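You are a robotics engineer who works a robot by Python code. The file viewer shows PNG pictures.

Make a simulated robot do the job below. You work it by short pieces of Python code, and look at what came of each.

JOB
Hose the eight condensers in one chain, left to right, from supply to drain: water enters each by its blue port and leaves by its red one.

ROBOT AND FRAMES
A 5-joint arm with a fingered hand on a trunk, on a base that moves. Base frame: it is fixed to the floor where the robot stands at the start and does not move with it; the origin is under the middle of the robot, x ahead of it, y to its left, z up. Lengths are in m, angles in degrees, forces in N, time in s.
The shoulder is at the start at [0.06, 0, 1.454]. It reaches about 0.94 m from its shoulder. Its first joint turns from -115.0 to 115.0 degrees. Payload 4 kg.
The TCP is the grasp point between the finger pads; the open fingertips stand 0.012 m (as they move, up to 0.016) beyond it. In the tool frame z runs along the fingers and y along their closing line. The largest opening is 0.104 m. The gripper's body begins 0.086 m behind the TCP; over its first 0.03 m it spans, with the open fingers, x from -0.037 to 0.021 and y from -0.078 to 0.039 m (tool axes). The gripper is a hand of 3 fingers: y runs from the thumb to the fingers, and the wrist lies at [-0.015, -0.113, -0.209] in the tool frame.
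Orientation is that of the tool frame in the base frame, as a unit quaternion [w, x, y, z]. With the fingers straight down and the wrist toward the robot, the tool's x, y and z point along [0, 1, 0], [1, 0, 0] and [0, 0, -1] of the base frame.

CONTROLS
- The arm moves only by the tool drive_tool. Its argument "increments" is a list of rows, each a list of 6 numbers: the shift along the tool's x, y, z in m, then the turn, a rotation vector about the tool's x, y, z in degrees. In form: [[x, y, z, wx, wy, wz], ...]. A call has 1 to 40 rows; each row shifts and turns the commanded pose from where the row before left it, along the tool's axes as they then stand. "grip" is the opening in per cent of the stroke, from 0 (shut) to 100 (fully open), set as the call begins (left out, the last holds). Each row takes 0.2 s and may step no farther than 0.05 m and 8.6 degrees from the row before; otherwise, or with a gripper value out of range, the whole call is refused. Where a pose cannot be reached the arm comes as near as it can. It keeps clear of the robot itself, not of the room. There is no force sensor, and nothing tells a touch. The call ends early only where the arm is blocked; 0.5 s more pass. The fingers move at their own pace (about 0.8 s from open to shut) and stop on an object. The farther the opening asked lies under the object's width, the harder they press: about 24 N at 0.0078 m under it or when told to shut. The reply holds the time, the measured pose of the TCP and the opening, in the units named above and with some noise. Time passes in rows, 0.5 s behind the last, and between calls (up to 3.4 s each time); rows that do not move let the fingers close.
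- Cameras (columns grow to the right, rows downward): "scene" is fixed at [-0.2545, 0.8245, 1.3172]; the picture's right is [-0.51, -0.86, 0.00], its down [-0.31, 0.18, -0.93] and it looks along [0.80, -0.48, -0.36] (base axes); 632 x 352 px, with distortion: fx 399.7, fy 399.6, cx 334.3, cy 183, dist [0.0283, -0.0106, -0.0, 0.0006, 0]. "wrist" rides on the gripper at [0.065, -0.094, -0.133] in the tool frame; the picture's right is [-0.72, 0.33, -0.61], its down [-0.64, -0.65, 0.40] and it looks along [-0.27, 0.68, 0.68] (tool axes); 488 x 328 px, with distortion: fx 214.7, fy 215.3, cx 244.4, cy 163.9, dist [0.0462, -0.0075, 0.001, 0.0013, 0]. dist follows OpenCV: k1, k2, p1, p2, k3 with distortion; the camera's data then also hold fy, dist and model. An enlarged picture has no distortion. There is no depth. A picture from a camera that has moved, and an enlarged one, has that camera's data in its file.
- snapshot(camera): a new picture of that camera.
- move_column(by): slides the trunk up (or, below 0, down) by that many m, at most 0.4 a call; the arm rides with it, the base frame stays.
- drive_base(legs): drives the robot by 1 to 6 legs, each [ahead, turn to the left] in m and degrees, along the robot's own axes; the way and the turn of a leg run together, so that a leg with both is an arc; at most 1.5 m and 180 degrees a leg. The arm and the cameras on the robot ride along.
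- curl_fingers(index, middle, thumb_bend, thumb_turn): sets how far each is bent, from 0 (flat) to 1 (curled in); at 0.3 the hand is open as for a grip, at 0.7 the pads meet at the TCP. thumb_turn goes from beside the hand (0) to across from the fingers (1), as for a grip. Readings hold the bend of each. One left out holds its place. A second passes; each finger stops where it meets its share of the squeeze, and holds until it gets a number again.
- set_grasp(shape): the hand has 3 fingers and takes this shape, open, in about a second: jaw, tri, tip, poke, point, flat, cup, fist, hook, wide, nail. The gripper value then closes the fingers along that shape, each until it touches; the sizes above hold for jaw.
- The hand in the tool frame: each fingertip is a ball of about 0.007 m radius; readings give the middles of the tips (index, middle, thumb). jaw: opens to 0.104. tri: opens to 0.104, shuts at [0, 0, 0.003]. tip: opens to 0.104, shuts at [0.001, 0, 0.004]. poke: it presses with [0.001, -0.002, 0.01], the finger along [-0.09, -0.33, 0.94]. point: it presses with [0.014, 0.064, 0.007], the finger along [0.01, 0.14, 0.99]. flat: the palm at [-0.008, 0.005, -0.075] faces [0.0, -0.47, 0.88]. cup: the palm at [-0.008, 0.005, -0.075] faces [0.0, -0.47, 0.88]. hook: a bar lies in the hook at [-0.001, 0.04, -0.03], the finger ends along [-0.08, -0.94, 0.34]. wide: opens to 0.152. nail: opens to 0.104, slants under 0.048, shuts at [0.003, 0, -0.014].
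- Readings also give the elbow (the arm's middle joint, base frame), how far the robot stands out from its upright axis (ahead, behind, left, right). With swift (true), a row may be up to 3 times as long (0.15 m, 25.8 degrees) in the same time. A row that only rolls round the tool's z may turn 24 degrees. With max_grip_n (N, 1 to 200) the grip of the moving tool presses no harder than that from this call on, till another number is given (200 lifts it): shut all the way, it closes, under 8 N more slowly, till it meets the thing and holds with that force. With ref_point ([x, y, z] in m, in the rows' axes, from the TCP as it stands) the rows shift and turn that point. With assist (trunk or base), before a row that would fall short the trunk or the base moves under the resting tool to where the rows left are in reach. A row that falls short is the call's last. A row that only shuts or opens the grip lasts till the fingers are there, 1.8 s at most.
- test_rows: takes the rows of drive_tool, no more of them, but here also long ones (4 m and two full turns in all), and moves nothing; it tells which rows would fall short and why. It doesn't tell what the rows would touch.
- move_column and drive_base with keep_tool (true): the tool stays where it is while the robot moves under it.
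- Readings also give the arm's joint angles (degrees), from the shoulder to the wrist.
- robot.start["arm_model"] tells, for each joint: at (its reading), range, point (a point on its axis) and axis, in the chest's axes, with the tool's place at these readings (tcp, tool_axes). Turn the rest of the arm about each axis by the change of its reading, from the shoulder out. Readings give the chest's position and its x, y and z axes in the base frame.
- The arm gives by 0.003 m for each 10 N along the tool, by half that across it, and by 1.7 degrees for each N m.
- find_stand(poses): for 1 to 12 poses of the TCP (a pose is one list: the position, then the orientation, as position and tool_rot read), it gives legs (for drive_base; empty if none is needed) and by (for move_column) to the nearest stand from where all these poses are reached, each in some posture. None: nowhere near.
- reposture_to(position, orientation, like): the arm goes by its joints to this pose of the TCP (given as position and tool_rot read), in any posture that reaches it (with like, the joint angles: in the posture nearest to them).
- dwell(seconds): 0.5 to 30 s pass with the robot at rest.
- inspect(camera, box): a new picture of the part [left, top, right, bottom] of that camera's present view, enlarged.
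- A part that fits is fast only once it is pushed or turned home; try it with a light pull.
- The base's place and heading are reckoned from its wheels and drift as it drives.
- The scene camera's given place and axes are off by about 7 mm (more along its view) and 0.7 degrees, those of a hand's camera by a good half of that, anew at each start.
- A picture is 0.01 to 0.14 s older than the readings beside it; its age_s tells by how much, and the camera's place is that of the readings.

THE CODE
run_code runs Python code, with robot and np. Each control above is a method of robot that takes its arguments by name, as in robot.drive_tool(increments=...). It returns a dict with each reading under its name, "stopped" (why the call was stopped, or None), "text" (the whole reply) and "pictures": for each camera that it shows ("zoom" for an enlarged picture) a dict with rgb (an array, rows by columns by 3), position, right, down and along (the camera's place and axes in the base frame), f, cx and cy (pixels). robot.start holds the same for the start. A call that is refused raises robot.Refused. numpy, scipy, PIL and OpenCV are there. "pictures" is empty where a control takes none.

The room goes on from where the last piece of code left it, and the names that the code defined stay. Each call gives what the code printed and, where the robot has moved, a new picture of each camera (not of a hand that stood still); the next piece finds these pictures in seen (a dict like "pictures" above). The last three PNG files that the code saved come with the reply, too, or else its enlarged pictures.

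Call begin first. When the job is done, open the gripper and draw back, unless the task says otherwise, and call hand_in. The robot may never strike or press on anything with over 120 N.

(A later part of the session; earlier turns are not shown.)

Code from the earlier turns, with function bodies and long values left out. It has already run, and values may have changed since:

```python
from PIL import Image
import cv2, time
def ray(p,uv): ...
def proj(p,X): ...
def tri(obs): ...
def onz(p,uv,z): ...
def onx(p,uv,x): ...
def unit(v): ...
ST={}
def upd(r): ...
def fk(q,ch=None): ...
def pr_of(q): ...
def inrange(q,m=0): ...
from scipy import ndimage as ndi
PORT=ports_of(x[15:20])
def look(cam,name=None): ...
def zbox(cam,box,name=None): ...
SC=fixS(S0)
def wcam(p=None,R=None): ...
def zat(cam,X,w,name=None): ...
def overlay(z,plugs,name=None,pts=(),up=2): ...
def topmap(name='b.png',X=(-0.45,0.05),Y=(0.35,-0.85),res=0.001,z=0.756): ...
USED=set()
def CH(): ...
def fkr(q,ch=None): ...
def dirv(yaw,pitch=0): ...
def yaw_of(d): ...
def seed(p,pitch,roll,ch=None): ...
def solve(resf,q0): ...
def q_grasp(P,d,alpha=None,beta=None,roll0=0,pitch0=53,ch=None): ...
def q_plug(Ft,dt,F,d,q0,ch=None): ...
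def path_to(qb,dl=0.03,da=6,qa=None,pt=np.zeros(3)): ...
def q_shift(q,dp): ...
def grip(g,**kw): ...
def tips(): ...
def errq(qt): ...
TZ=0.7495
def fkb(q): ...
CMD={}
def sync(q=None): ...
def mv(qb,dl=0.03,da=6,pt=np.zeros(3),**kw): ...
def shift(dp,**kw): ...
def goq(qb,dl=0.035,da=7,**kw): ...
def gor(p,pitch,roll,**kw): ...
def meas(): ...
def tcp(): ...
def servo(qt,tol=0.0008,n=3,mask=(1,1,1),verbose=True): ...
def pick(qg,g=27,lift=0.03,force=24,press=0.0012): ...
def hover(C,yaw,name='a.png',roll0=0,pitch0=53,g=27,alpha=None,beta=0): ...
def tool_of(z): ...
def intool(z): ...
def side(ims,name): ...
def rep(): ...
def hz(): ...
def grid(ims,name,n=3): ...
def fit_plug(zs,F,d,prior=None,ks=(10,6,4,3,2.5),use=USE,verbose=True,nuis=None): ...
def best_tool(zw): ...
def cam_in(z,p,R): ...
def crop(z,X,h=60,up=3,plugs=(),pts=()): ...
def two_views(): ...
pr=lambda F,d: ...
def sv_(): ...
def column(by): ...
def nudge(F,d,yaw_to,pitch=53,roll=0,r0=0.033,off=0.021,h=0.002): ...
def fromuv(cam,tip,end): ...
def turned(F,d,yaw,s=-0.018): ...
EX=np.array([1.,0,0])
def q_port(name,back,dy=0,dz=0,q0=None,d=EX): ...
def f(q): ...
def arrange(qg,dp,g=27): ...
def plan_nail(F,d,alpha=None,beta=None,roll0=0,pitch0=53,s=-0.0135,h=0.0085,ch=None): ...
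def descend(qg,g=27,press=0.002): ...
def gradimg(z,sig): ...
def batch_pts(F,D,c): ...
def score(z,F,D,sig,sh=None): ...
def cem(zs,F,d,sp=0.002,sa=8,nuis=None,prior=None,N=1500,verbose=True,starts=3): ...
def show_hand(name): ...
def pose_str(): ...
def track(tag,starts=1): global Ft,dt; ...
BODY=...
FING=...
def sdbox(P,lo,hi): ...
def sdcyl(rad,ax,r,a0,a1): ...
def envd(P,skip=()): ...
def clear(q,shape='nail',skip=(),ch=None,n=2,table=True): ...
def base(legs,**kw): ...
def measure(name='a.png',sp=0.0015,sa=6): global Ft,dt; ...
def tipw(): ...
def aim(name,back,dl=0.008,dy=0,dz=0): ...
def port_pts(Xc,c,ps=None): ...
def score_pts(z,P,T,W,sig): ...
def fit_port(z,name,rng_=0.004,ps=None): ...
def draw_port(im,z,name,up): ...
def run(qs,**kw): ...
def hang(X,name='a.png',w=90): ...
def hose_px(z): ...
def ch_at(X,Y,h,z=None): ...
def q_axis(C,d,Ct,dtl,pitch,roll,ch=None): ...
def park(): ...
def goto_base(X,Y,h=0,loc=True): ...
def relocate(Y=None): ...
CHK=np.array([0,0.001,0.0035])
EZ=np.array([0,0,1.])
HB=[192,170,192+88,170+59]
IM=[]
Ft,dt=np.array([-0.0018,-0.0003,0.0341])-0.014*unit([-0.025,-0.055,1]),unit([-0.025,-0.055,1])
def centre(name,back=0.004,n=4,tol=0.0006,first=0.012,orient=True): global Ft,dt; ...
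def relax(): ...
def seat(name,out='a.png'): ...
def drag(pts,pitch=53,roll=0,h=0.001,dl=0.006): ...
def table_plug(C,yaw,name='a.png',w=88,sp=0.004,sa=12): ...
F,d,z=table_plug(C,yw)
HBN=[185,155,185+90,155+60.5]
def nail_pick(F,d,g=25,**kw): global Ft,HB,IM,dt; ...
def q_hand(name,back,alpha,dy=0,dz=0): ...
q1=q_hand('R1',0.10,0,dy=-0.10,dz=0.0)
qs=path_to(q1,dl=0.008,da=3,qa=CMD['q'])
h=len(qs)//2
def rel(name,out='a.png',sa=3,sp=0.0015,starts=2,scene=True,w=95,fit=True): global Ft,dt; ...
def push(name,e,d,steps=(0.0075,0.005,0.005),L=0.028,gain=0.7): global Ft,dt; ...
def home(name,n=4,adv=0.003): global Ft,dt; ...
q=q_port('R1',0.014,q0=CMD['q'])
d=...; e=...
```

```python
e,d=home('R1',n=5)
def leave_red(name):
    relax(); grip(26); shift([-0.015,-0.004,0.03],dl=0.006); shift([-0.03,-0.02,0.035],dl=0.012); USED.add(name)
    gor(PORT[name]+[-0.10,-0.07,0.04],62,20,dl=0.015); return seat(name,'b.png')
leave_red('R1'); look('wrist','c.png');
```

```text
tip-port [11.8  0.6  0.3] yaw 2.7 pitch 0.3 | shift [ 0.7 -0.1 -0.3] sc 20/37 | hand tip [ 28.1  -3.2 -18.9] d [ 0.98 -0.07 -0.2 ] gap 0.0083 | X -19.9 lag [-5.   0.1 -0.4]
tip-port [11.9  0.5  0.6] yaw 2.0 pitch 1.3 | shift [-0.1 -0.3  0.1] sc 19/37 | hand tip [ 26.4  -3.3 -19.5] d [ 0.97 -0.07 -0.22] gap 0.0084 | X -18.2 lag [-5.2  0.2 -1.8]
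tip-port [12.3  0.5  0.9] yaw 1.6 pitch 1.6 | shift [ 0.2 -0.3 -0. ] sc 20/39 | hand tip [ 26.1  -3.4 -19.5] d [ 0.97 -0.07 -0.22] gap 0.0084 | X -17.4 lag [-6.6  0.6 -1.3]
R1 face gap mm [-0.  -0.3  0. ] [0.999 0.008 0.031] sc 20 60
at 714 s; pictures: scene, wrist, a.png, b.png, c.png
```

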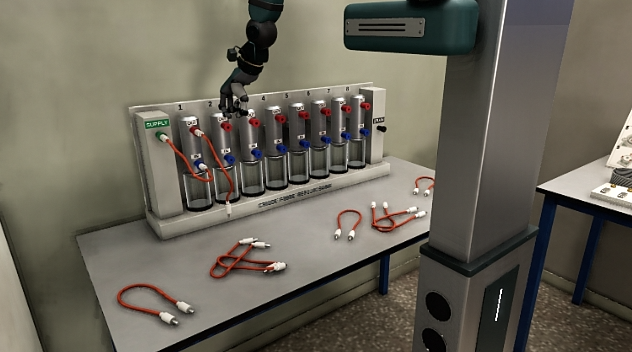

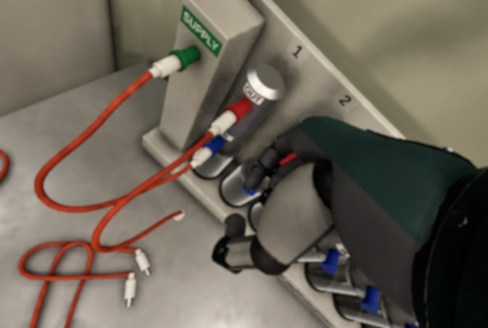

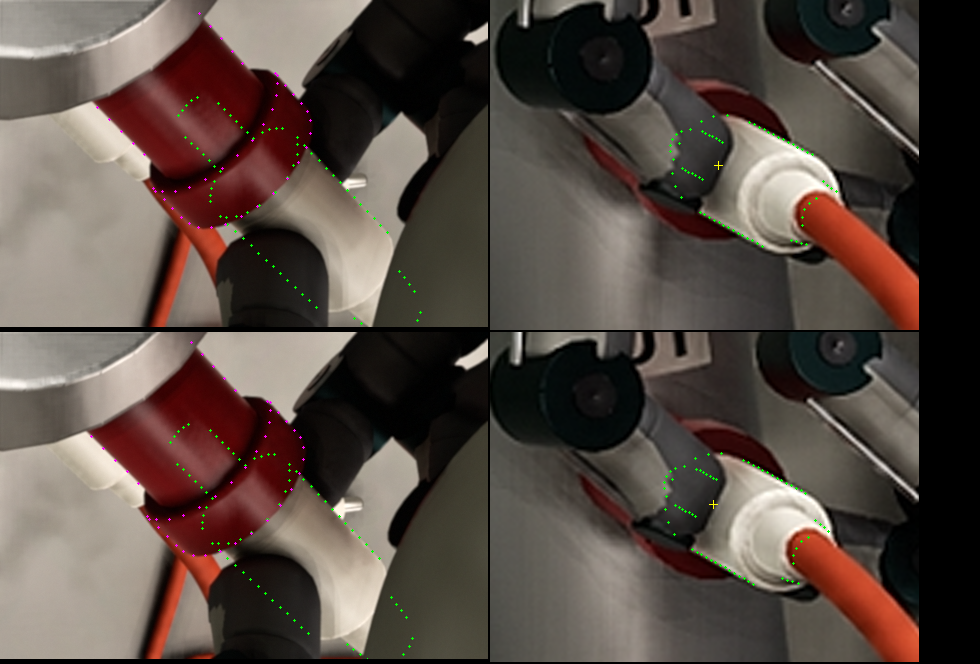

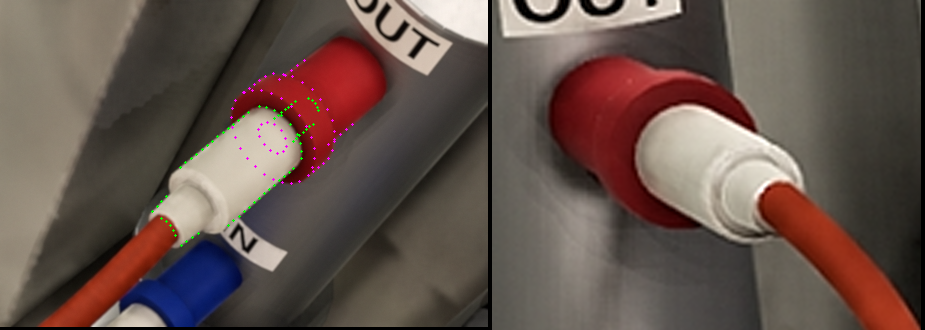

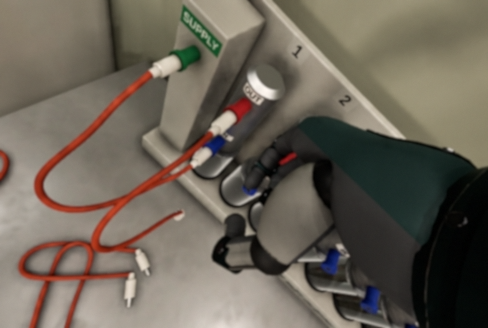

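```python
wv=look('wrist'); sv=look('scene')
X,e=tri([(sv,(228,209)),(wv,(179,216))]); print(X,e)
Fh,dh=hang(X)
HP=np.array([tri([(sv,a),(wv,b)])[0] for a,b in [((228,201),(181,212))]]); 
def trace(wv,sv,wpts,box):
    m=ndi.distance_transform_edt(~hose_px(sv)); out=[]
    for uv in wpts:
        o,v=ray(wv,uv); P=o+v*np.arange(0.1,0.5,0.002)[:,None]; u=proj(sv,P); dd=ndi.map_coordinates(m,[u[:,1],u[:,0]],order=1,cval=99)
        dd[~((u[:,0]>box[0])&(u[:,1]>box[1])&(u[:,0]<box[2])&(u[:,1]<box[3]))]=99; out.append(P[dd<dd.min()+0.3].mean(0))
    return np.array(out)
HP=trace(wv,sv,[(160,183),(120,207),(100,228),(96,243),(110,249),(135,238),(160,222)],(212,140,240,203)); print(HP)
def hose_clear(q,HP,shape='jaw',ch=None):
    p,R=fk(q,ch or CH()); S=np.array(BODY+FING[shape]); P=p+S[:,:3]@R.T
    H=np.vstack([np.linspace(a,b,8) for a,b in zip(HP,HP[1:])]); D=np.linalg.norm(P[:,None]-H[None],axis=2)-S[:,3:4]-0.0037
    return round(D.min()*1000),int(D.min(1).argmin())
for Y in (-0.333,-0.42,-0.5):
    ch=ch_at(-0.60,Y,0)
    q,e=q_axis(Fh-dh*0.016,dh,CHK,EZ,53,0,ch); p,R=fk(q,ch); print(Y,'grasp',q.round(1),round(e,2),'x bearing',round(yaw_of(R[:,0])),clear(q,'jaw',ch=ch),hose_clear(q,HP,ch=ch))
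    q,e=q_axis(PORT['B2']-EX*0.016,EX,CHK,EZ,20,-120,ch); p,R=fk(q,ch); print('   insert',q.round(1),np.round(pr_of(q)),round(e,2),'x',R[:,0],clear(q,'jaw',ch=ch,n=3))
```

```text
[-0.0741 -0.0382  0.8281] [0.0011270230704616235, 0.001127023070461652]
score 46.3 shift [-0.2  0.1]
centre [-0.0732 -0.0373  0.8298] d [-0.0116 -0.0003 -0.9999]
[[-0.1089 -0.0008  1.0159]
 [-0.1501  0.0072  1.0102]
 [-0.1727  0.007   0.9923]
 [-0.1836  0.001   0.9751]
 [-0.1799 -0.0095  0.9405]
 [-0.1549 -0.0194  0.9304]
 [-0.1195 -0.0263  0.9162]]
-0.333 grasp [-30.8  97.8  70.4 -24.7   0.5] 0.0 x bearing 120 [(7, 'pB1', 10), (39, 'B1', 5)] (6, 18)
   insert [ -28.5   96.2   86.5  -68.  -127.6] [  25. -128.] 0.0 x [ 0.     -0.6944 -0.7196] [(8, 'B2', 23), (36, 'c2', 23), (55, 'pB1', 26)]
-0.42 grasp [-37.9 102.1  56.  -14.6   0.6] 0.0 x bearing 127 [(8, 'pB1', 10), (36, 'B1', 5)] (20, 18)
   insert [ -35.7  104.2   71.5  -75.2 -104.4] [  11. -104.] 0.0 x [ 0.    -0.306 -0.952] [(8, 'B2', 23), (37, 'c2', 23), (54, 'B3', 21)]
-0.5 grasp [-43.4 112.4  30.3   0.8   0.7] 0.0 x bearing 133 [(10, 'pB1', 10), (33, 'B1', 5)] (26, 1)
   insert [-41.  115.3  48.8 -75.5 -88.1] [ -1. -88.] 3.99 x [-0.0028  0.0406 -0.9992] [(7, 'B2', 20), (37, 'c2', 20), (50, 'B3', 21)]
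at 714 s; pictures: a.png
```

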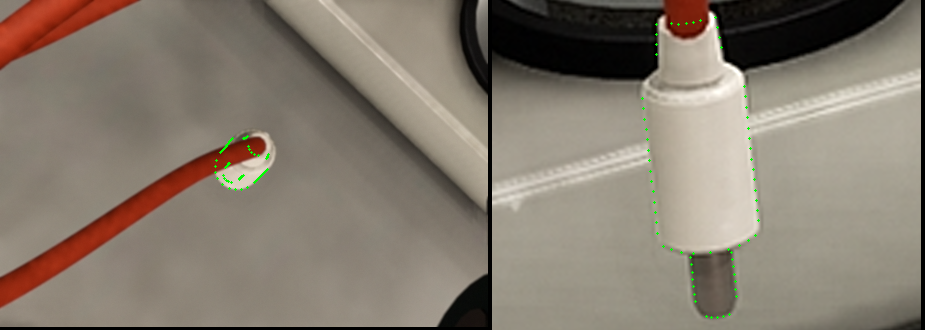

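```python
def chuck_q(Fh,dh,tilt):
    zt=unit([0,np.tan(np.radians(tilt)),-1]); q,e=q_axis(Fh-dh*0.0165,zt,CHK,EZ,53,0); assert e<0.05 and inrange(q); return q
def chuck_approach(Fh,dh,tilt=10,HP=None):
    global Ft,dt
    qg=chuck_q(Fh,dh,tilt); p,R=fkr(qg); xh=unit(R[:,0]*[1,1,0]); side_=unit(-xh+[-0.25,0,0])
    q1=q_shift(qg,0.035*side_); q0=q_shift(q1,[-0.04,-0.05,0.04])
    print('clear',clear(qg,'jaw'),clear(q1,'jaw'),clear(q0,'jaw'),HP is not None and hose_clear(qg,HP))
    p0=fkr(q0)[0]; pc=tcp()[0]
    if pc[2]>p0[2]+0.08: shift([p0[0]-pc[0],min(p0[1]-0.02-pc[1],0),0],dl=0.02)
    mv(q0,dl=0.02); upd(robot.set_grasp(shape='tri')); grip(30)
    mv(q1,dl=0.01); upd(robot.dwell(seconds=0.5)); F2,d2=hang(Fh-dh*0.0135,'b.png')
    qg=chuck_q(F2,d2,tilt); q1=q_shift(qg,-0.022*xh); mv(q1,dl=0.006); servo(q1,verbose=False)
    shift(0.022*xh,dl=0.005); servo(qg,tol=0.0008)
    F2,d2=hang(F2-d2*0.0135,'b.png'); p,R=tcp(); Ft,dt=R.T@(F2-p),R.T@d2; print('in tool',((Ft-dt*0.0165-CHK)*1000).round(1),dt); return F2,d2
F2,d2=chuck_approach(Fh,dh,10,HP)
```

```text
clear [(22, 'pB1', 10), (31, 'B2', 5)] [(29, 'B2', 5), (50, 'base', 24)] [(73, 'B3', 5), (83, 'B2', 10)] (6, 18)
score 63.3 shift [1.2 0.6]
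centre [-0.0737 -0.0386  0.829 ] d [ 0.0009  0.0018 -1.    ]
servo err [0.5 0.3 0.3]
score 54.3 shift [ 0.1 -0.3]
centre [-0.0733 -0.0376  0.8301] d [ 0.0008 -0.0007 -1.    ]
in tool [ 0.9  0.2 -0.8] [-0.1685 -0.0465  0.9846]
at 726 s; pictures: scene, wrist, b.png
```

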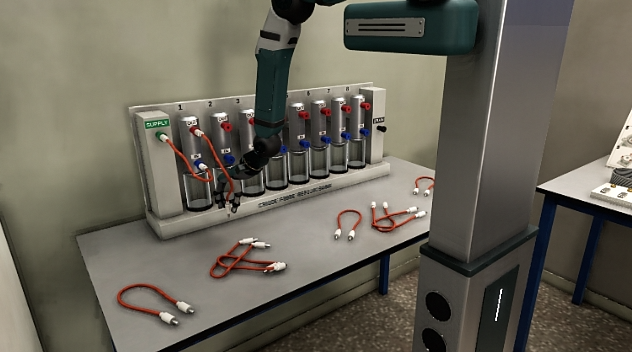

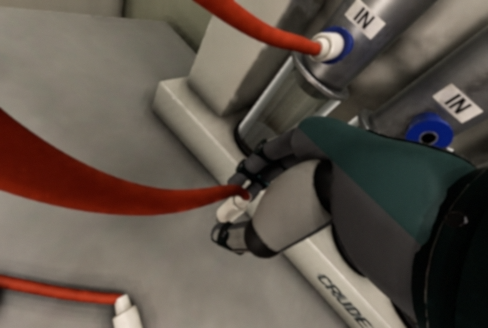

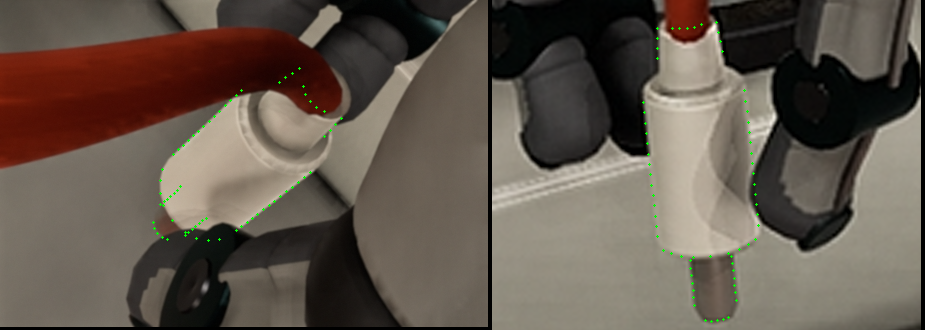

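```python
HBC=[192,170,192+88,170+59]
def chuck_carry(name):
    global HB,IM
    grip(0,max_grip_n=14); HB=HBC; upd(robot.dwell(seconds=0.5)); measure('b.png',sa=8); IM=[]
    q=q_port(name,0.035,q0=seed(PORT[name]-[0.06,0,0],18,-115)); assert inrange(q,1),q
    qs=path_to(q,dl=0.007,da=3.5,qa=CMD['q'],pt=Ft); print(q.round(),len(qs),min(clear(x,'jaw')[0] for x in qs),'final',clear(q_port(name,-0.014,q0=q),'jaw',n=3))
    run(qs); upd(robot.dwell(seconds=0.5)); measure('b.png'); assert ST['gap']>0.004
chuck_carry('B2')
e,d=centre('B2')
```

```text
score 43.1 shift [-0.2  0. ]
C [-0.5  2.1  6.1] tip [-3.7 -0.1 33.3] d [-0.115 -0.079  0.99 ]
[ -29.   92.   97.  -69. -120.] 40 (17, 'pB1', 10) final [(8, 'B2', 20), (36, 'c2', 20), (56, 'pB1', 28)]
score 39.3 shift [-0.2 -0.3]
C [-0.7  1.8  5.7] tip [-3.5 -0.5 32.9] d [-0.102 -0.084  0.991]
tip-port [-10.6   0.4   0.7] yaw -1.2 pitch -0.8 | shift [ 0.1 -0.3 -0.3] sc 25/38 | hand tip [-3.7 -0.1 33.5] d [-0.11 -0.07  0.99] gap 0.0063 | X -44.2 lag [-2.2  0.9  1.6]
tip-port [-4.9 -1.4 -1.4] yaw -1.9 pitch -0.8 | shift [ 0.5 -0.7  0. ] sc 20/39 | hand tip [-3.7 -0.2 33.6] d [-0.11 -0.08  0.99] gap 0.0063 | X -38.7 lag [-3.   0.1  0. ]
tip-port [-4.1  0.2  0.6] yaw -1.8 pitch -0.8 | shift [ 0.  -0.1 -0.3] sc 21/41 | hand tip [-3.8  0.  34. ] d [-0.11 -0.08  0.99] gap 0.0063 | X -38.2 lag [-3.  -0.1  0.4]
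tip-port [-1.7 -0.5 -0.5] yaw -8.6 pitch 1.7 | shift [ 0.1 -0.3 -0.5] sc 21/36 | hand tip [-3.6 -1.  35.6] d [-0.06 -0.19  0.98] gap 0.0063 | X -37.5 lag [-2.5  0.   0.3]
at 741 s; pictures: scene, wrist, b.png, a.png
```

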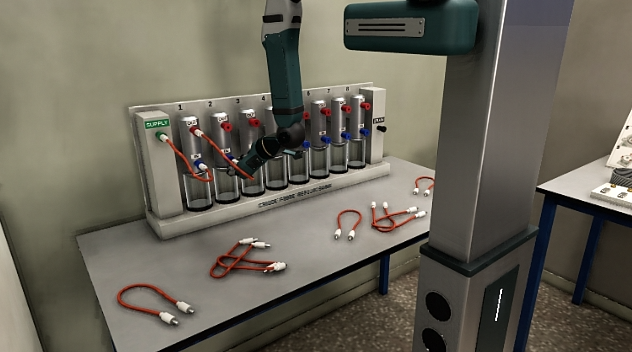

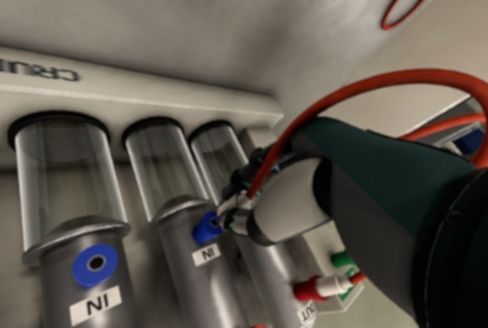

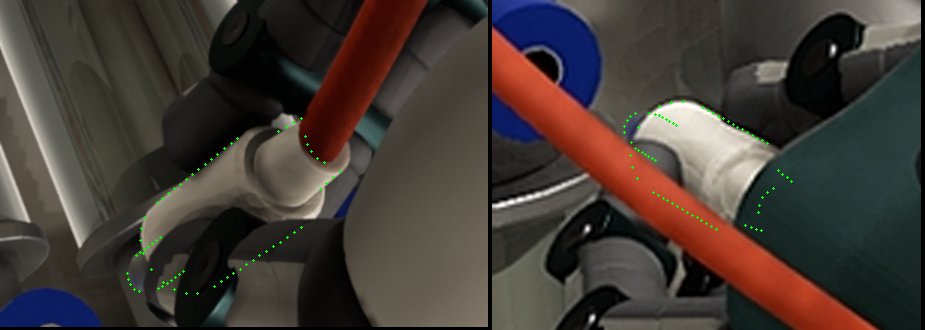

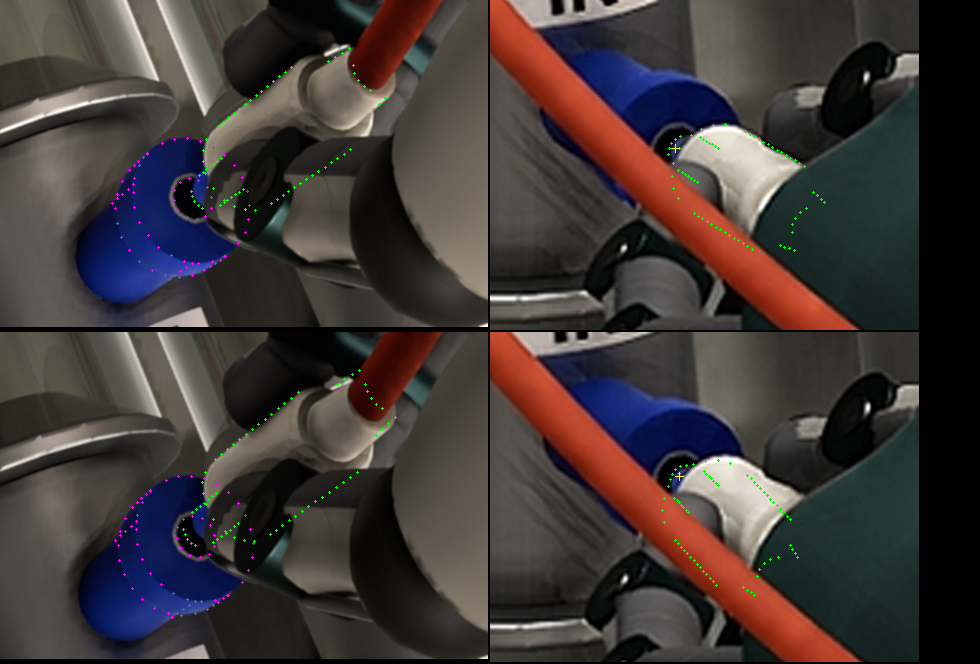

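```python
TIGHT=[False]
def rel(name,out='a.png',sa=3,sp=0.0015,starts=2,scene=True,w=95,fit=True):
    global Ft,dt
    c=wcam(); T,D=tipw(); zw=zat('wrist',T-D*0.014,w); p,R=best_tool(zw)
    c=wcam(p,R); zw.update({k:c[k] for k in('position','right','down','along')})
    if fit: s,sc_=fit_port(zw,name); rel.s=s
    else:
        zw2=dict(zw); zw2['position']=zw['position']+rel.s; s,sc_=fit_port(zw2,name,0.0008); s=s+rel.s
    zw['position']=zw['position']+s; p=p+s
    zs=[zw]+([zat('scene',T-D*0.01,105)] if scene else []); F0,d0=p+R@Ft,R@dt; pr=None
    if TIGHT[0]: sp,sa=0.001,1.5; pr=lambda F,D:0.5*((D-d0)**2).sum(1)/0.02**2+0.5*((F-F0)**2).sum(1)/0.001**2
    F,d=cem(zs,F0,d0,sp=sp,sa=sa,nuis=[0,0.0002][:len(zs)],starts=starts,verbose=False,prior=pr,N=1000); V=cem.views
    e=F+d*0.014-PORT[name]; Fh,dh=R.T@(F-p),R.T@d
    print(f'tip-port {(e*1000).round(1)} yaw {yaw_of(d):.1f} pitch {np.degrees(np.arcsin(d[2])):.1f} | shift {(s*1000).round(1)} sc {sc_:.0f}/{cem.score:.0f} | hand tip {((Fh+dh*0.014)*1000).round(1)} d {dh.round(2)} gap {ST["gap"]} | X {p[0]*1000:.1f} lag {((tcp()[0]-fkr(CMD["q"])[0])*1000).round(1)}')
    rel.im=[draw_port(overlay(V[0],[(F,d)],up=1),V[0],name,1)]+([crop(V[1],T-D*0.01,h=55,up=3,plugs=[(F,d)],pts=[PORT[name]])] if scene else [])
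    if out: side(rel.im,out)
    rel.hand=(Fh,dh); return e,d
TIGHT[0]=True
dt=unit([-0.11,-0.08,0.99]); Ft=np.array([-0.0037,-0.0001,0.0337])-0.014*dt
e,d=centre('B2',first=0,orient=False,tol=0.0008)
if np.hypot(e[1],e[2])<0.0009:
    e,d=push('B2',e,d,gain=0.4)
    if push.ok: e,d=home('B2')
```

```text
tip-port [-6.3 -0.   0.1] yaw -1.9 pitch -0.9 | shift [ 0.3 -0.5 -0. ] sc 21/40 | hand tip [-3.8 -0.  33.9] d [-0.11 -0.08  0.99] gap 0.0063 | X -40.3 lag [-3.4 -1.2 -0.2]
tip-port [-3.5  0.5  0.2] yaw -2.0 pitch -0.7 | shift [ 0.5 -0.7  0. ] sc 20/41 | hand tip [-3.8 -0.  33.8] d [-0.11 -0.08  0.99] gap 0.0063 | X -37.5 lag [-2.6 -0.2  0.2]
tip-port [2.4 0.3 0.7] yaw -1.3 pitch -1.1 | shift [ 0.2 -0.5 -0.5] sc 20/34 | hand tip [-3.9 -0.1 33.3] d [-0.11 -0.06  0.99] gap 0.0068 | X -31.0 lag [-3.4  0.2  0.7]
tip-port [ 5.1 -0.2  0.4] yaw -1.7 pitch -0.9 | shift [ 0.3 -0.5 -0.2] sc 18/34 | hand tip [-3.6 -0.4 32.7] d [-0.11 -0.07  0.99] gap 0.008 | X -27.7 lag [-4.6  0.1  1.1]
tip-port [ 9.1 -0.2 -0.2] yaw -1.2 pitch -1.2 | shift [ 0.5 -0.7  0. ] sc 14/40 | hand tip [-3.5 -0.1 32.6] d [-0.12 -0.05  0.99] gap 0.0075 | X -23.6 lag [-5.1  0.1  0.7]
tip-port [ 9.8 -0.3 -0.3] yaw -1.1 pitch -1.2 | shift [ 0.5 -0.8  0.2] sc 14/38 | hand tip [-3.8  0.3 32.6] d [-0.12 -0.05  0.99] gap 0.0076 | X -22.9 lag [-6.6 -0.2  0.4]
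tip-port [10.3 -0.1 -0.7] yaw 0.3 pitch -0.3 | shift [ 0.4 -0.6  0.1] sc 13/35 | hand tip [-4.6  0.6 32.1] d [-0.15 -0.04  0.99] gap 0.0076 | X -22.0 lag [-8.6 -0.6 -0.7]
tip-port [14.2 -0.1 -0.4] yaw 0.3 pitch 0.1 | shift [ 0.3 -0.6 -0.1] sc 13/35 | hand tip [-5.1  0.7 32. ] d [-0.16 -0.04  0.99] gap 0.0075 | X -18.2 lag [-6.6 -0.6 -0.1]
tip-port [14.2  0.  -0.4] yaw 0.3 pitch 0.1 | shift [ 0.3 -0.5 -0.3] sc 12/35 | hand tip [-5.2  0.6 31.8] d [-0.16 -0.04  0.99] gap 0.0076 | X -17.9 lag [-9.1 -0.3 -0.1]
at 748 s; pictures: scene, wrist, a.png
```

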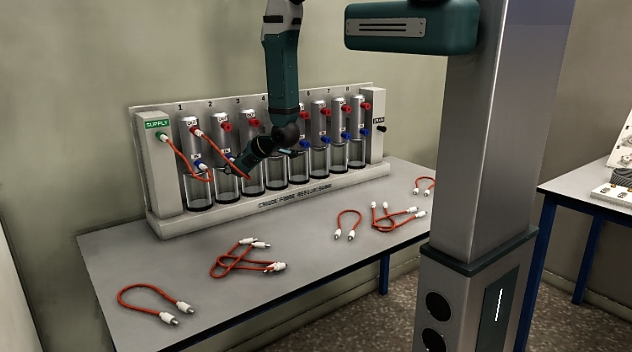

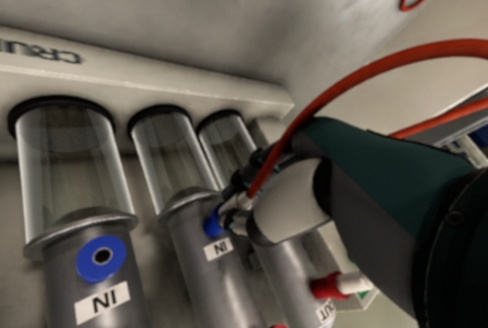

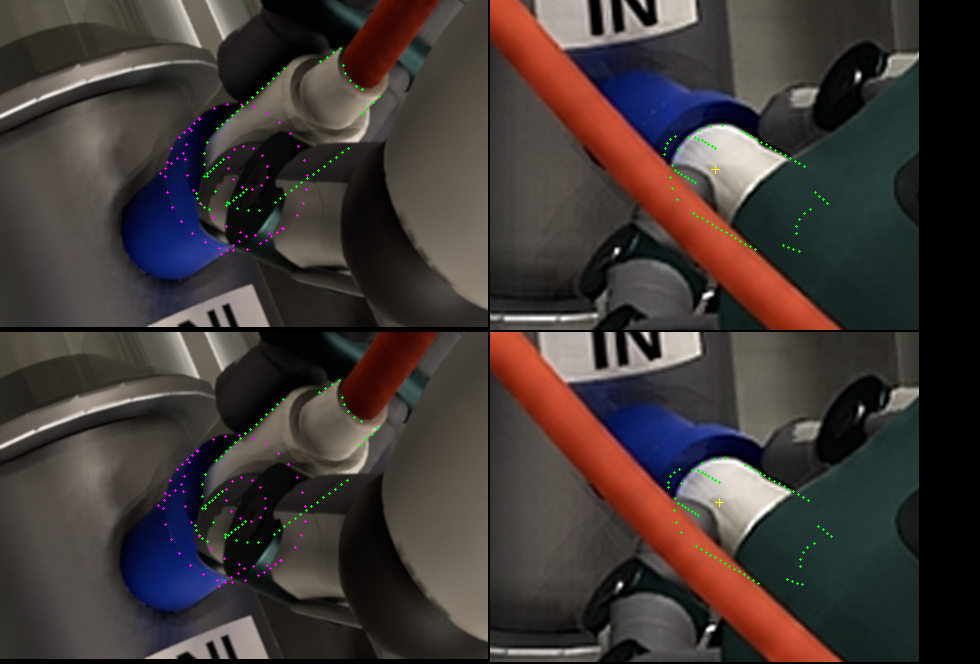

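```python
def leave_blue(name):
    relax(); grip(26); p,R=tcp(); shift([-0.02,0,0.002],dl=0.006); shift(np.array([-0.012,0,0.02])-0.022*R[:,0],dl=0.008); s1=zat('scene',PORT[name],170)['rgb']
    shift([-0.02,-0.07,0.02],dl=0.012); USED.add(name); TIGHT[0]=False
    gor(PORT[name]+[-0.10,-0.085,0.05],55,10,dl=0.015,da=6); r=seat(name); side([s1,zat('scene',PORT[name],170)['rgb']],'b.png'); return r
leave_blue('B2')
```

```text
B2 face gap mm [-0.1  0.1  0.3] [1.    0.001 0.018] sc 17 53
at 760 s; pictures: scene, wrist, a.png, b.png
```

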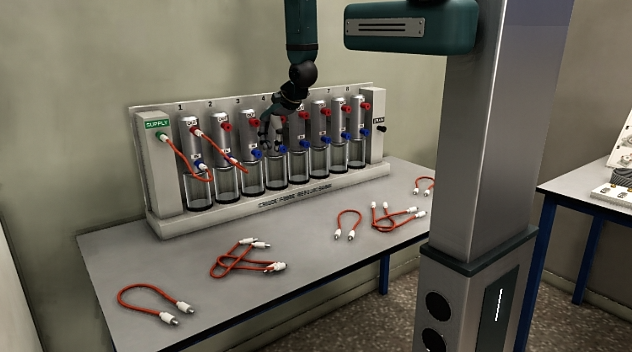

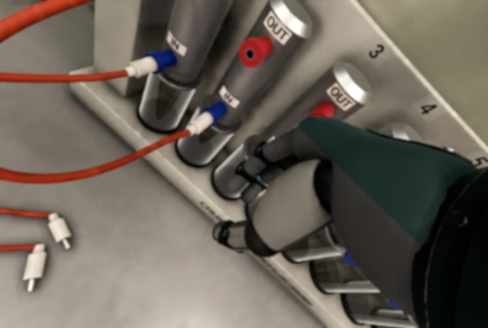

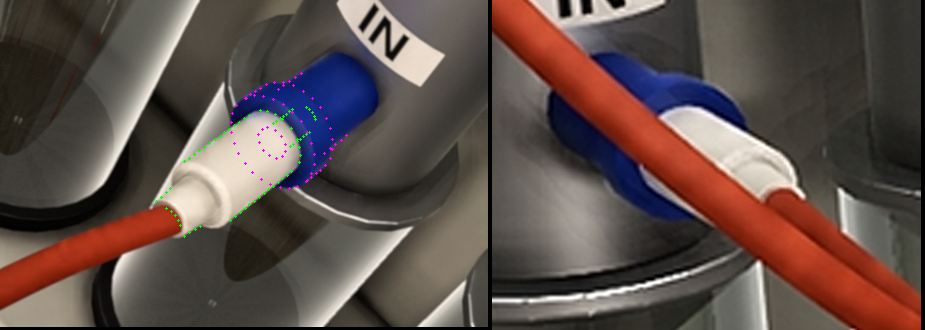

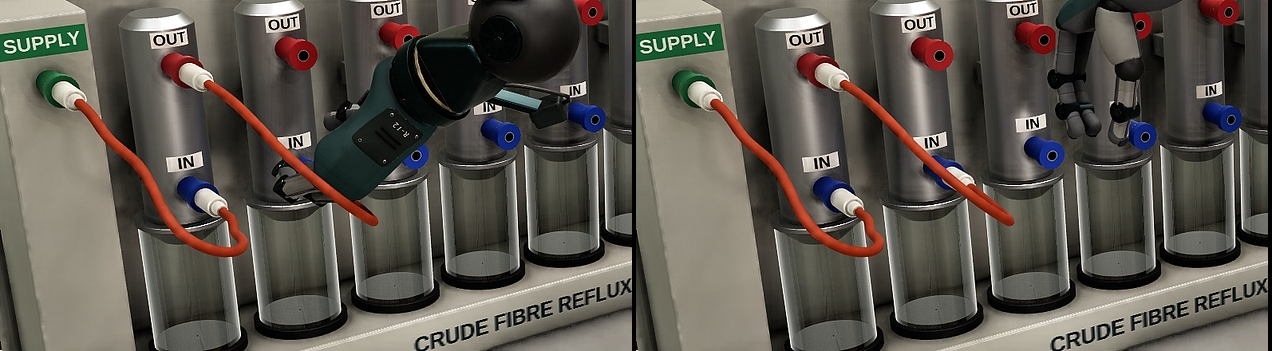

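```python
gor([-0.22,-0.22,1.0],60,10); upd(robot.set_grasp(shape='jaw')); grip(27)
gor([-0.26,-0.12,0.85],60,10)
wv=look('wrist')
z=zat('wrist',[-0.27,-0.02,0.76],260); Image.fromarray(cv2.resize(z['rgb'],None,fx=2,fy=2,interpolation=cv2.INTER_CUBIC)).save('a.png'); zT=z
zat('scene',[-0.26,-0.01,0.76],110,'b.png');
```

```text
at 766 s; pictures: scene, wrist, a.png, b.png
```

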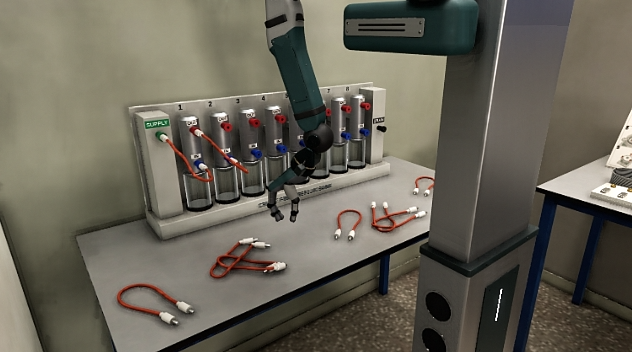

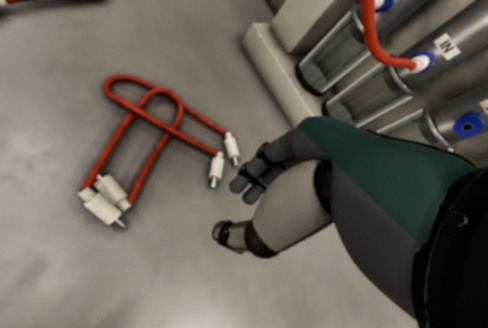

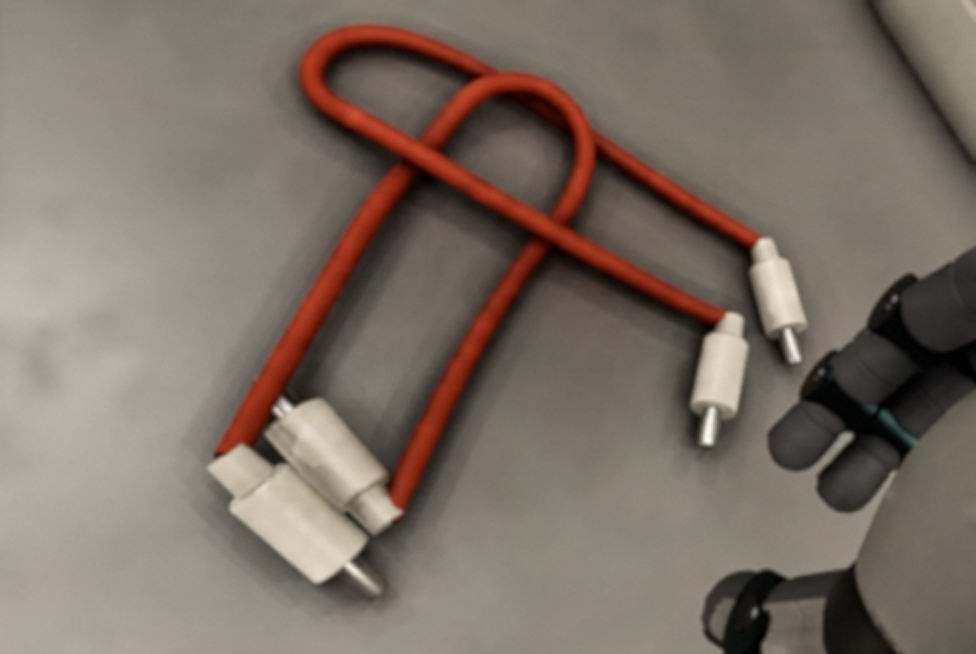

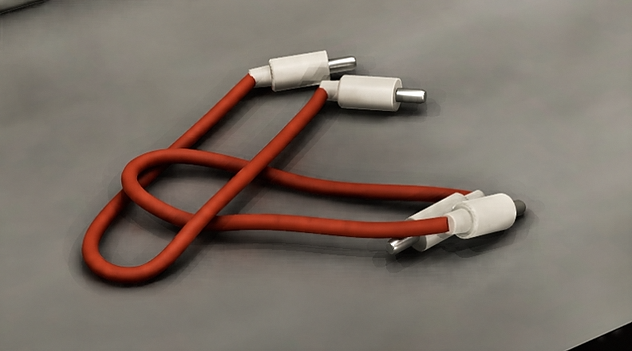

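```python
zs=zat('scene',[-0.26,0.03,0.76],110)
def trace2(zw,zs,wpts,zr=(0.752,0.785)):
    m=ndi.distance_transform_edt(hose_px(zs)); out=[]
    for uv in wpts:
        P=np.array([onz(zw,uv,z) for z in np.arange(zr[0],zr[1],0.0005)]); u=proj(zs,P); dd=ndi.map_coordinates(ndi.gaussian_filter(m,1.5),[u[:,1],u[:,0]],order=1); out.append(P[dd.argmax()])
    return np.array(out)
H=trace2(zT,zs,[(156,38),(166,52),(178,60.5),(190,66.5),(205,75)]); print(H)
overlay(zs,[],'a.png',pts=H,up=1);
```

```text
[[-0.2727  0.0792  0.753 ]
 [-0.2775  0.0563  0.7705]
 [-0.2723  0.0522  0.766 ]
 [-0.2674  0.0473  0.765 ]
 [-0.2621  0.0391  0.7655]]
at 766 s; pictures: a.png
```

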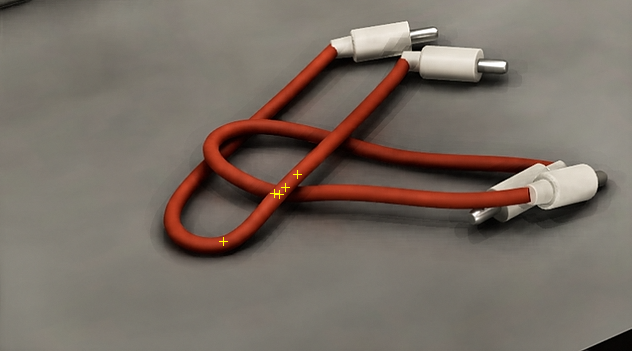

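```python
Xc,e=tri([(zT,(207,76)),(zs,(281,191))]); print(Xc,e)
A=onz(zT,(166,52),0.757);B=onz(zT,(190,66.5),0.758); print(A,B,yaw_of(A-B))
def hose_pick(C,yaw,g=18,force=12,**kw):
    d=dirv(yaw); qg,inf=plan_nail(np.array([C[0],C[1],0.757]),d,s=0,**(kw or dict(beta=0))); print(inf,clear(qg,table=False)); assert inf['ok'] and inf['err']<0.05
    if ST['r']['shape']!='nail': upd(robot.set_grasp(shape='nail'))
    descend(qg,g=g,press=0.001); grip(0,max_grip_n=force); shift([0,0,0.025],dl=0.006); print('gap',ST['gap'])
hose_pick(A*0.6+B*0.4,132)
side([zbox('wrist',HBN)['rgb'],zat('scene',tcp()[0],140)['rgb']],'a.png')
```

```text
[-0.2569  0.0445  0.7558] [0.0008144488457315478, 0.0008144488457315844]
[-0.273   0.0654  0.757 ] [-0.2649  0.0516  0.758 ] 120.57317446260146
{'err': 0.0, 'alpha': 8.0, 'beta': -0.0, 'sgn': 1, 'ok': True} [(202, 'pB1', 9), (207, 'base', 5)]
at grasp err [-0.2  0.8 -1.4] tips z [0.0063 0.0383 0.0084]
gap 0.0005
at 775 s; pictures: scene, wrist, a.png
```

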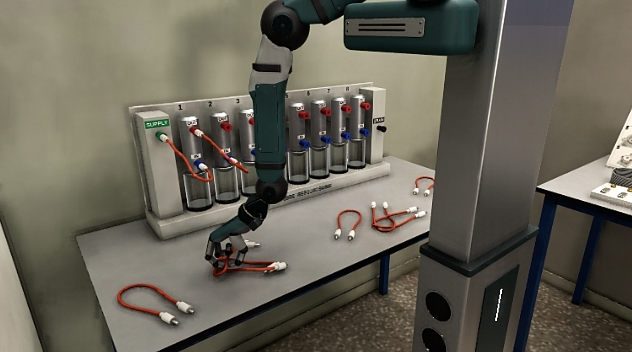

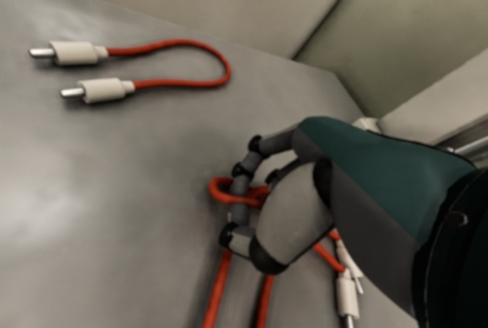

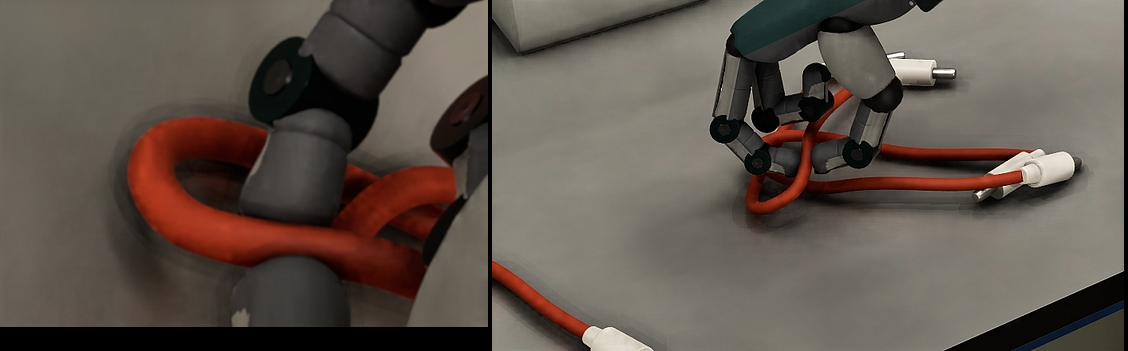

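```python
SI=[]
gor([-0.30,0.08,0.86],53,10,dl=0.008); SI.append(zbox('scene',[130,140,350,320])['rgb'][:,80:560])
gor([-0.31,0.06,0.99],60,10,dl=0.008); upd(robot.dwell(seconds=1)); SI.append(zbox('scene',[130,140,350,320])['rgb'][:,80:560])
side(SI,'a.png')
```

```text
at 784 s; pictures: scene, wrist, a.png
```

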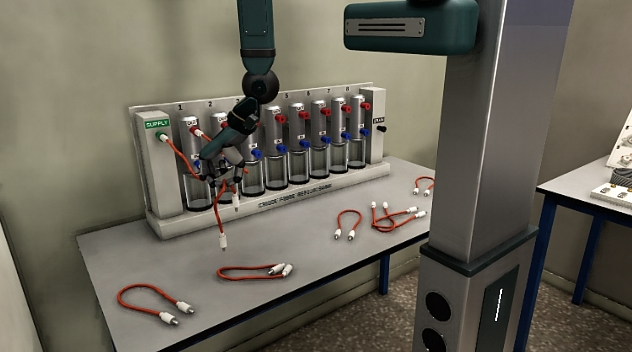

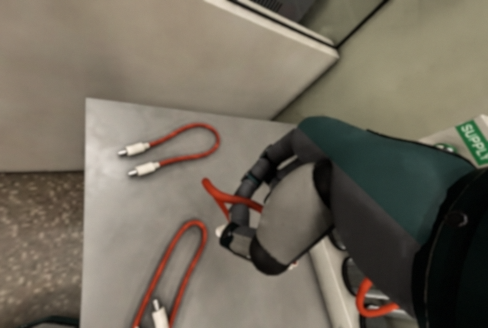

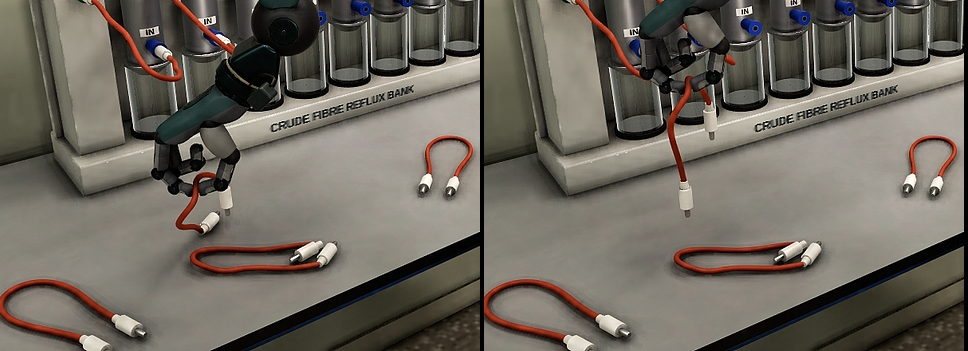

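```python
gor([-0.30,-0.10,1.0],70,0,dl=0.012); gor([-0.22,-0.27,1.0],88,-20,dl=0.012)
gor([-0.12,-0.28,0.99],88,-168,dl=0.01,da=6); upd(robot.dwell(seconds=1.5))
wv=look('wrist','b.png'); zs=zat('scene',[-0.12,-0.25,0.88],170,'a.png'); print(tcp())
```

```text
(array([-0.1225, -0.28  ,  0.9899]), array([[-0.034 , -0.7792,  0.6258],
       [-0.9994,  0.0306, -0.0162],
       [-0.0065, -0.626 , -0.7798]]))
at 799 s; pictures: scene, wrist, b.png, a.png
```

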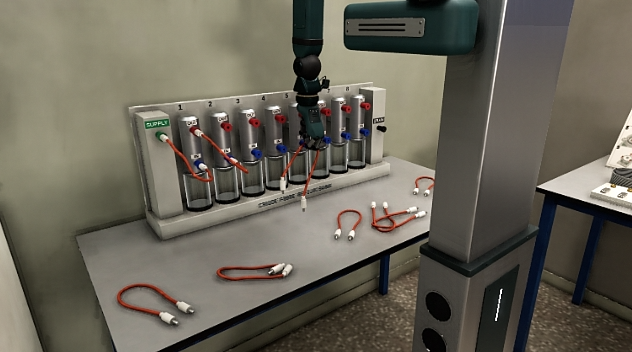

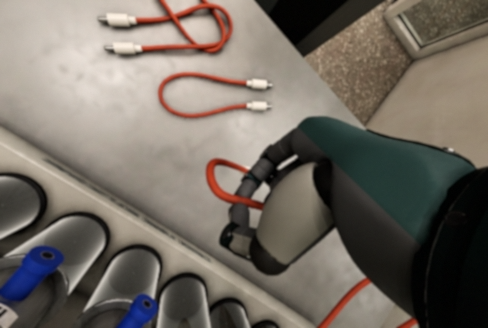

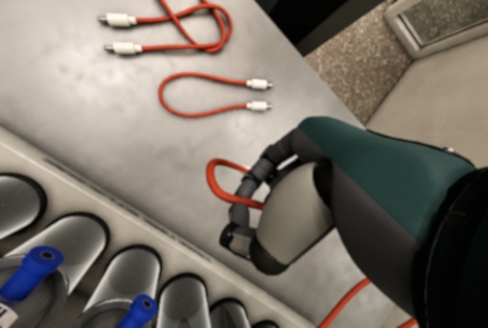

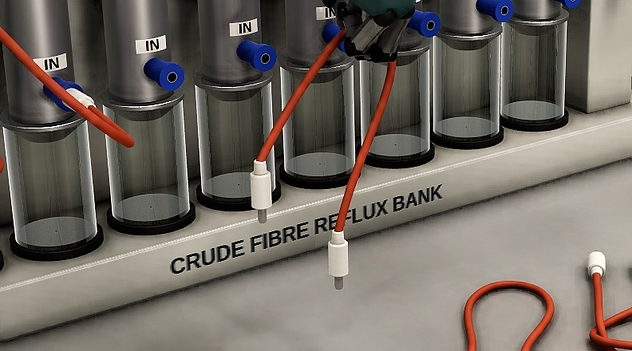

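```python
print(onx(SC,(303,203),-0.135),onx(SC,(283,183),-0.115))
SI=[]
def sv_(X=(-0.12,-0.25,0.83)): SI.append(zat('scene',X,150)['rgb'][:,60:570])
shift([0.005,0.05,-0.045],dl=0.008); upd(robot.dwell(seconds=0.7)); sv_()
shift([0,-0.05,-0.05],dl=0.006); sv_()
shift([0.015,-0.05,-0.06],dl=0.006); sv_()
p=fkr(CMD['q'])[0]; shift([0.012,-0.012,0.785-p[2]],dl=0.006); sv_(); print(tcp()[0],tips()[:,2]-TZ,clear(ST['q']))
grid(SI,'a.png',2)
```

```text
[-0.135  -0.2584  0.8086] [-0.115  -0.2013  0.8836]
[-0.0913 -0.3404  0.7856] [0.0442 0.0835 0.0562] [(26, 'table', 25), (56, 'base', 22)]
at 811 s; pictures: scene, wrist, a.png
```

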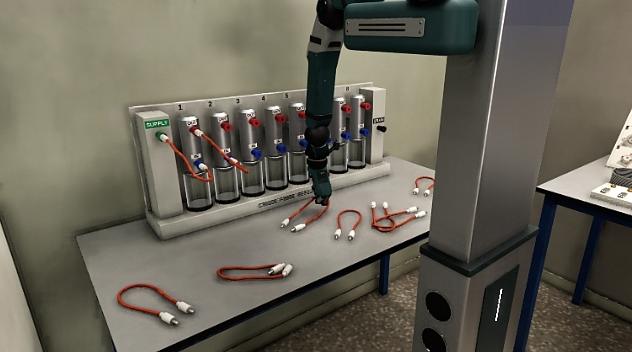

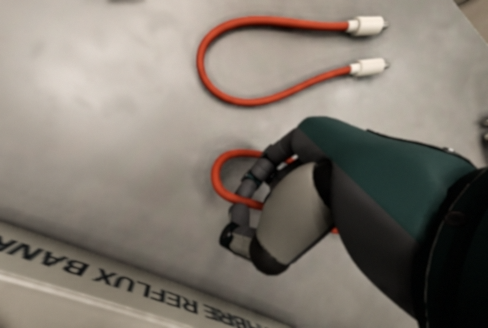

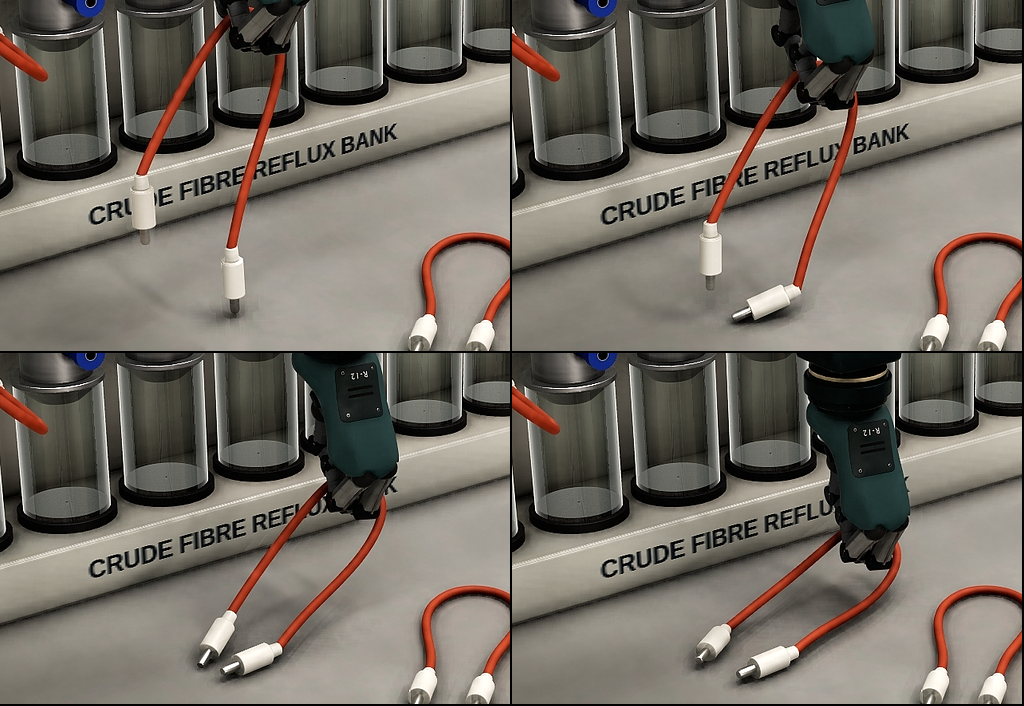

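```python
shift([0,0,-0.010],dl=0.005); grip(32); shift([-0.012,0,0.004],dl=0.005); shift([-0.005,0,0.06],dl=0.01)
gor([-0.16,-0.33,0.9],88,-168); gor([-0.16,-0.31,0.9],75,0,da=7); gor([-0.14,-0.28,0.83],55,12,grip=25)
wv=look('wrist','b.png'); tm=topmap('a.png',Y=(0.35,-0.45))
```

```text
at 824 s; pictures: scene, wrist, b.png, a.png
```

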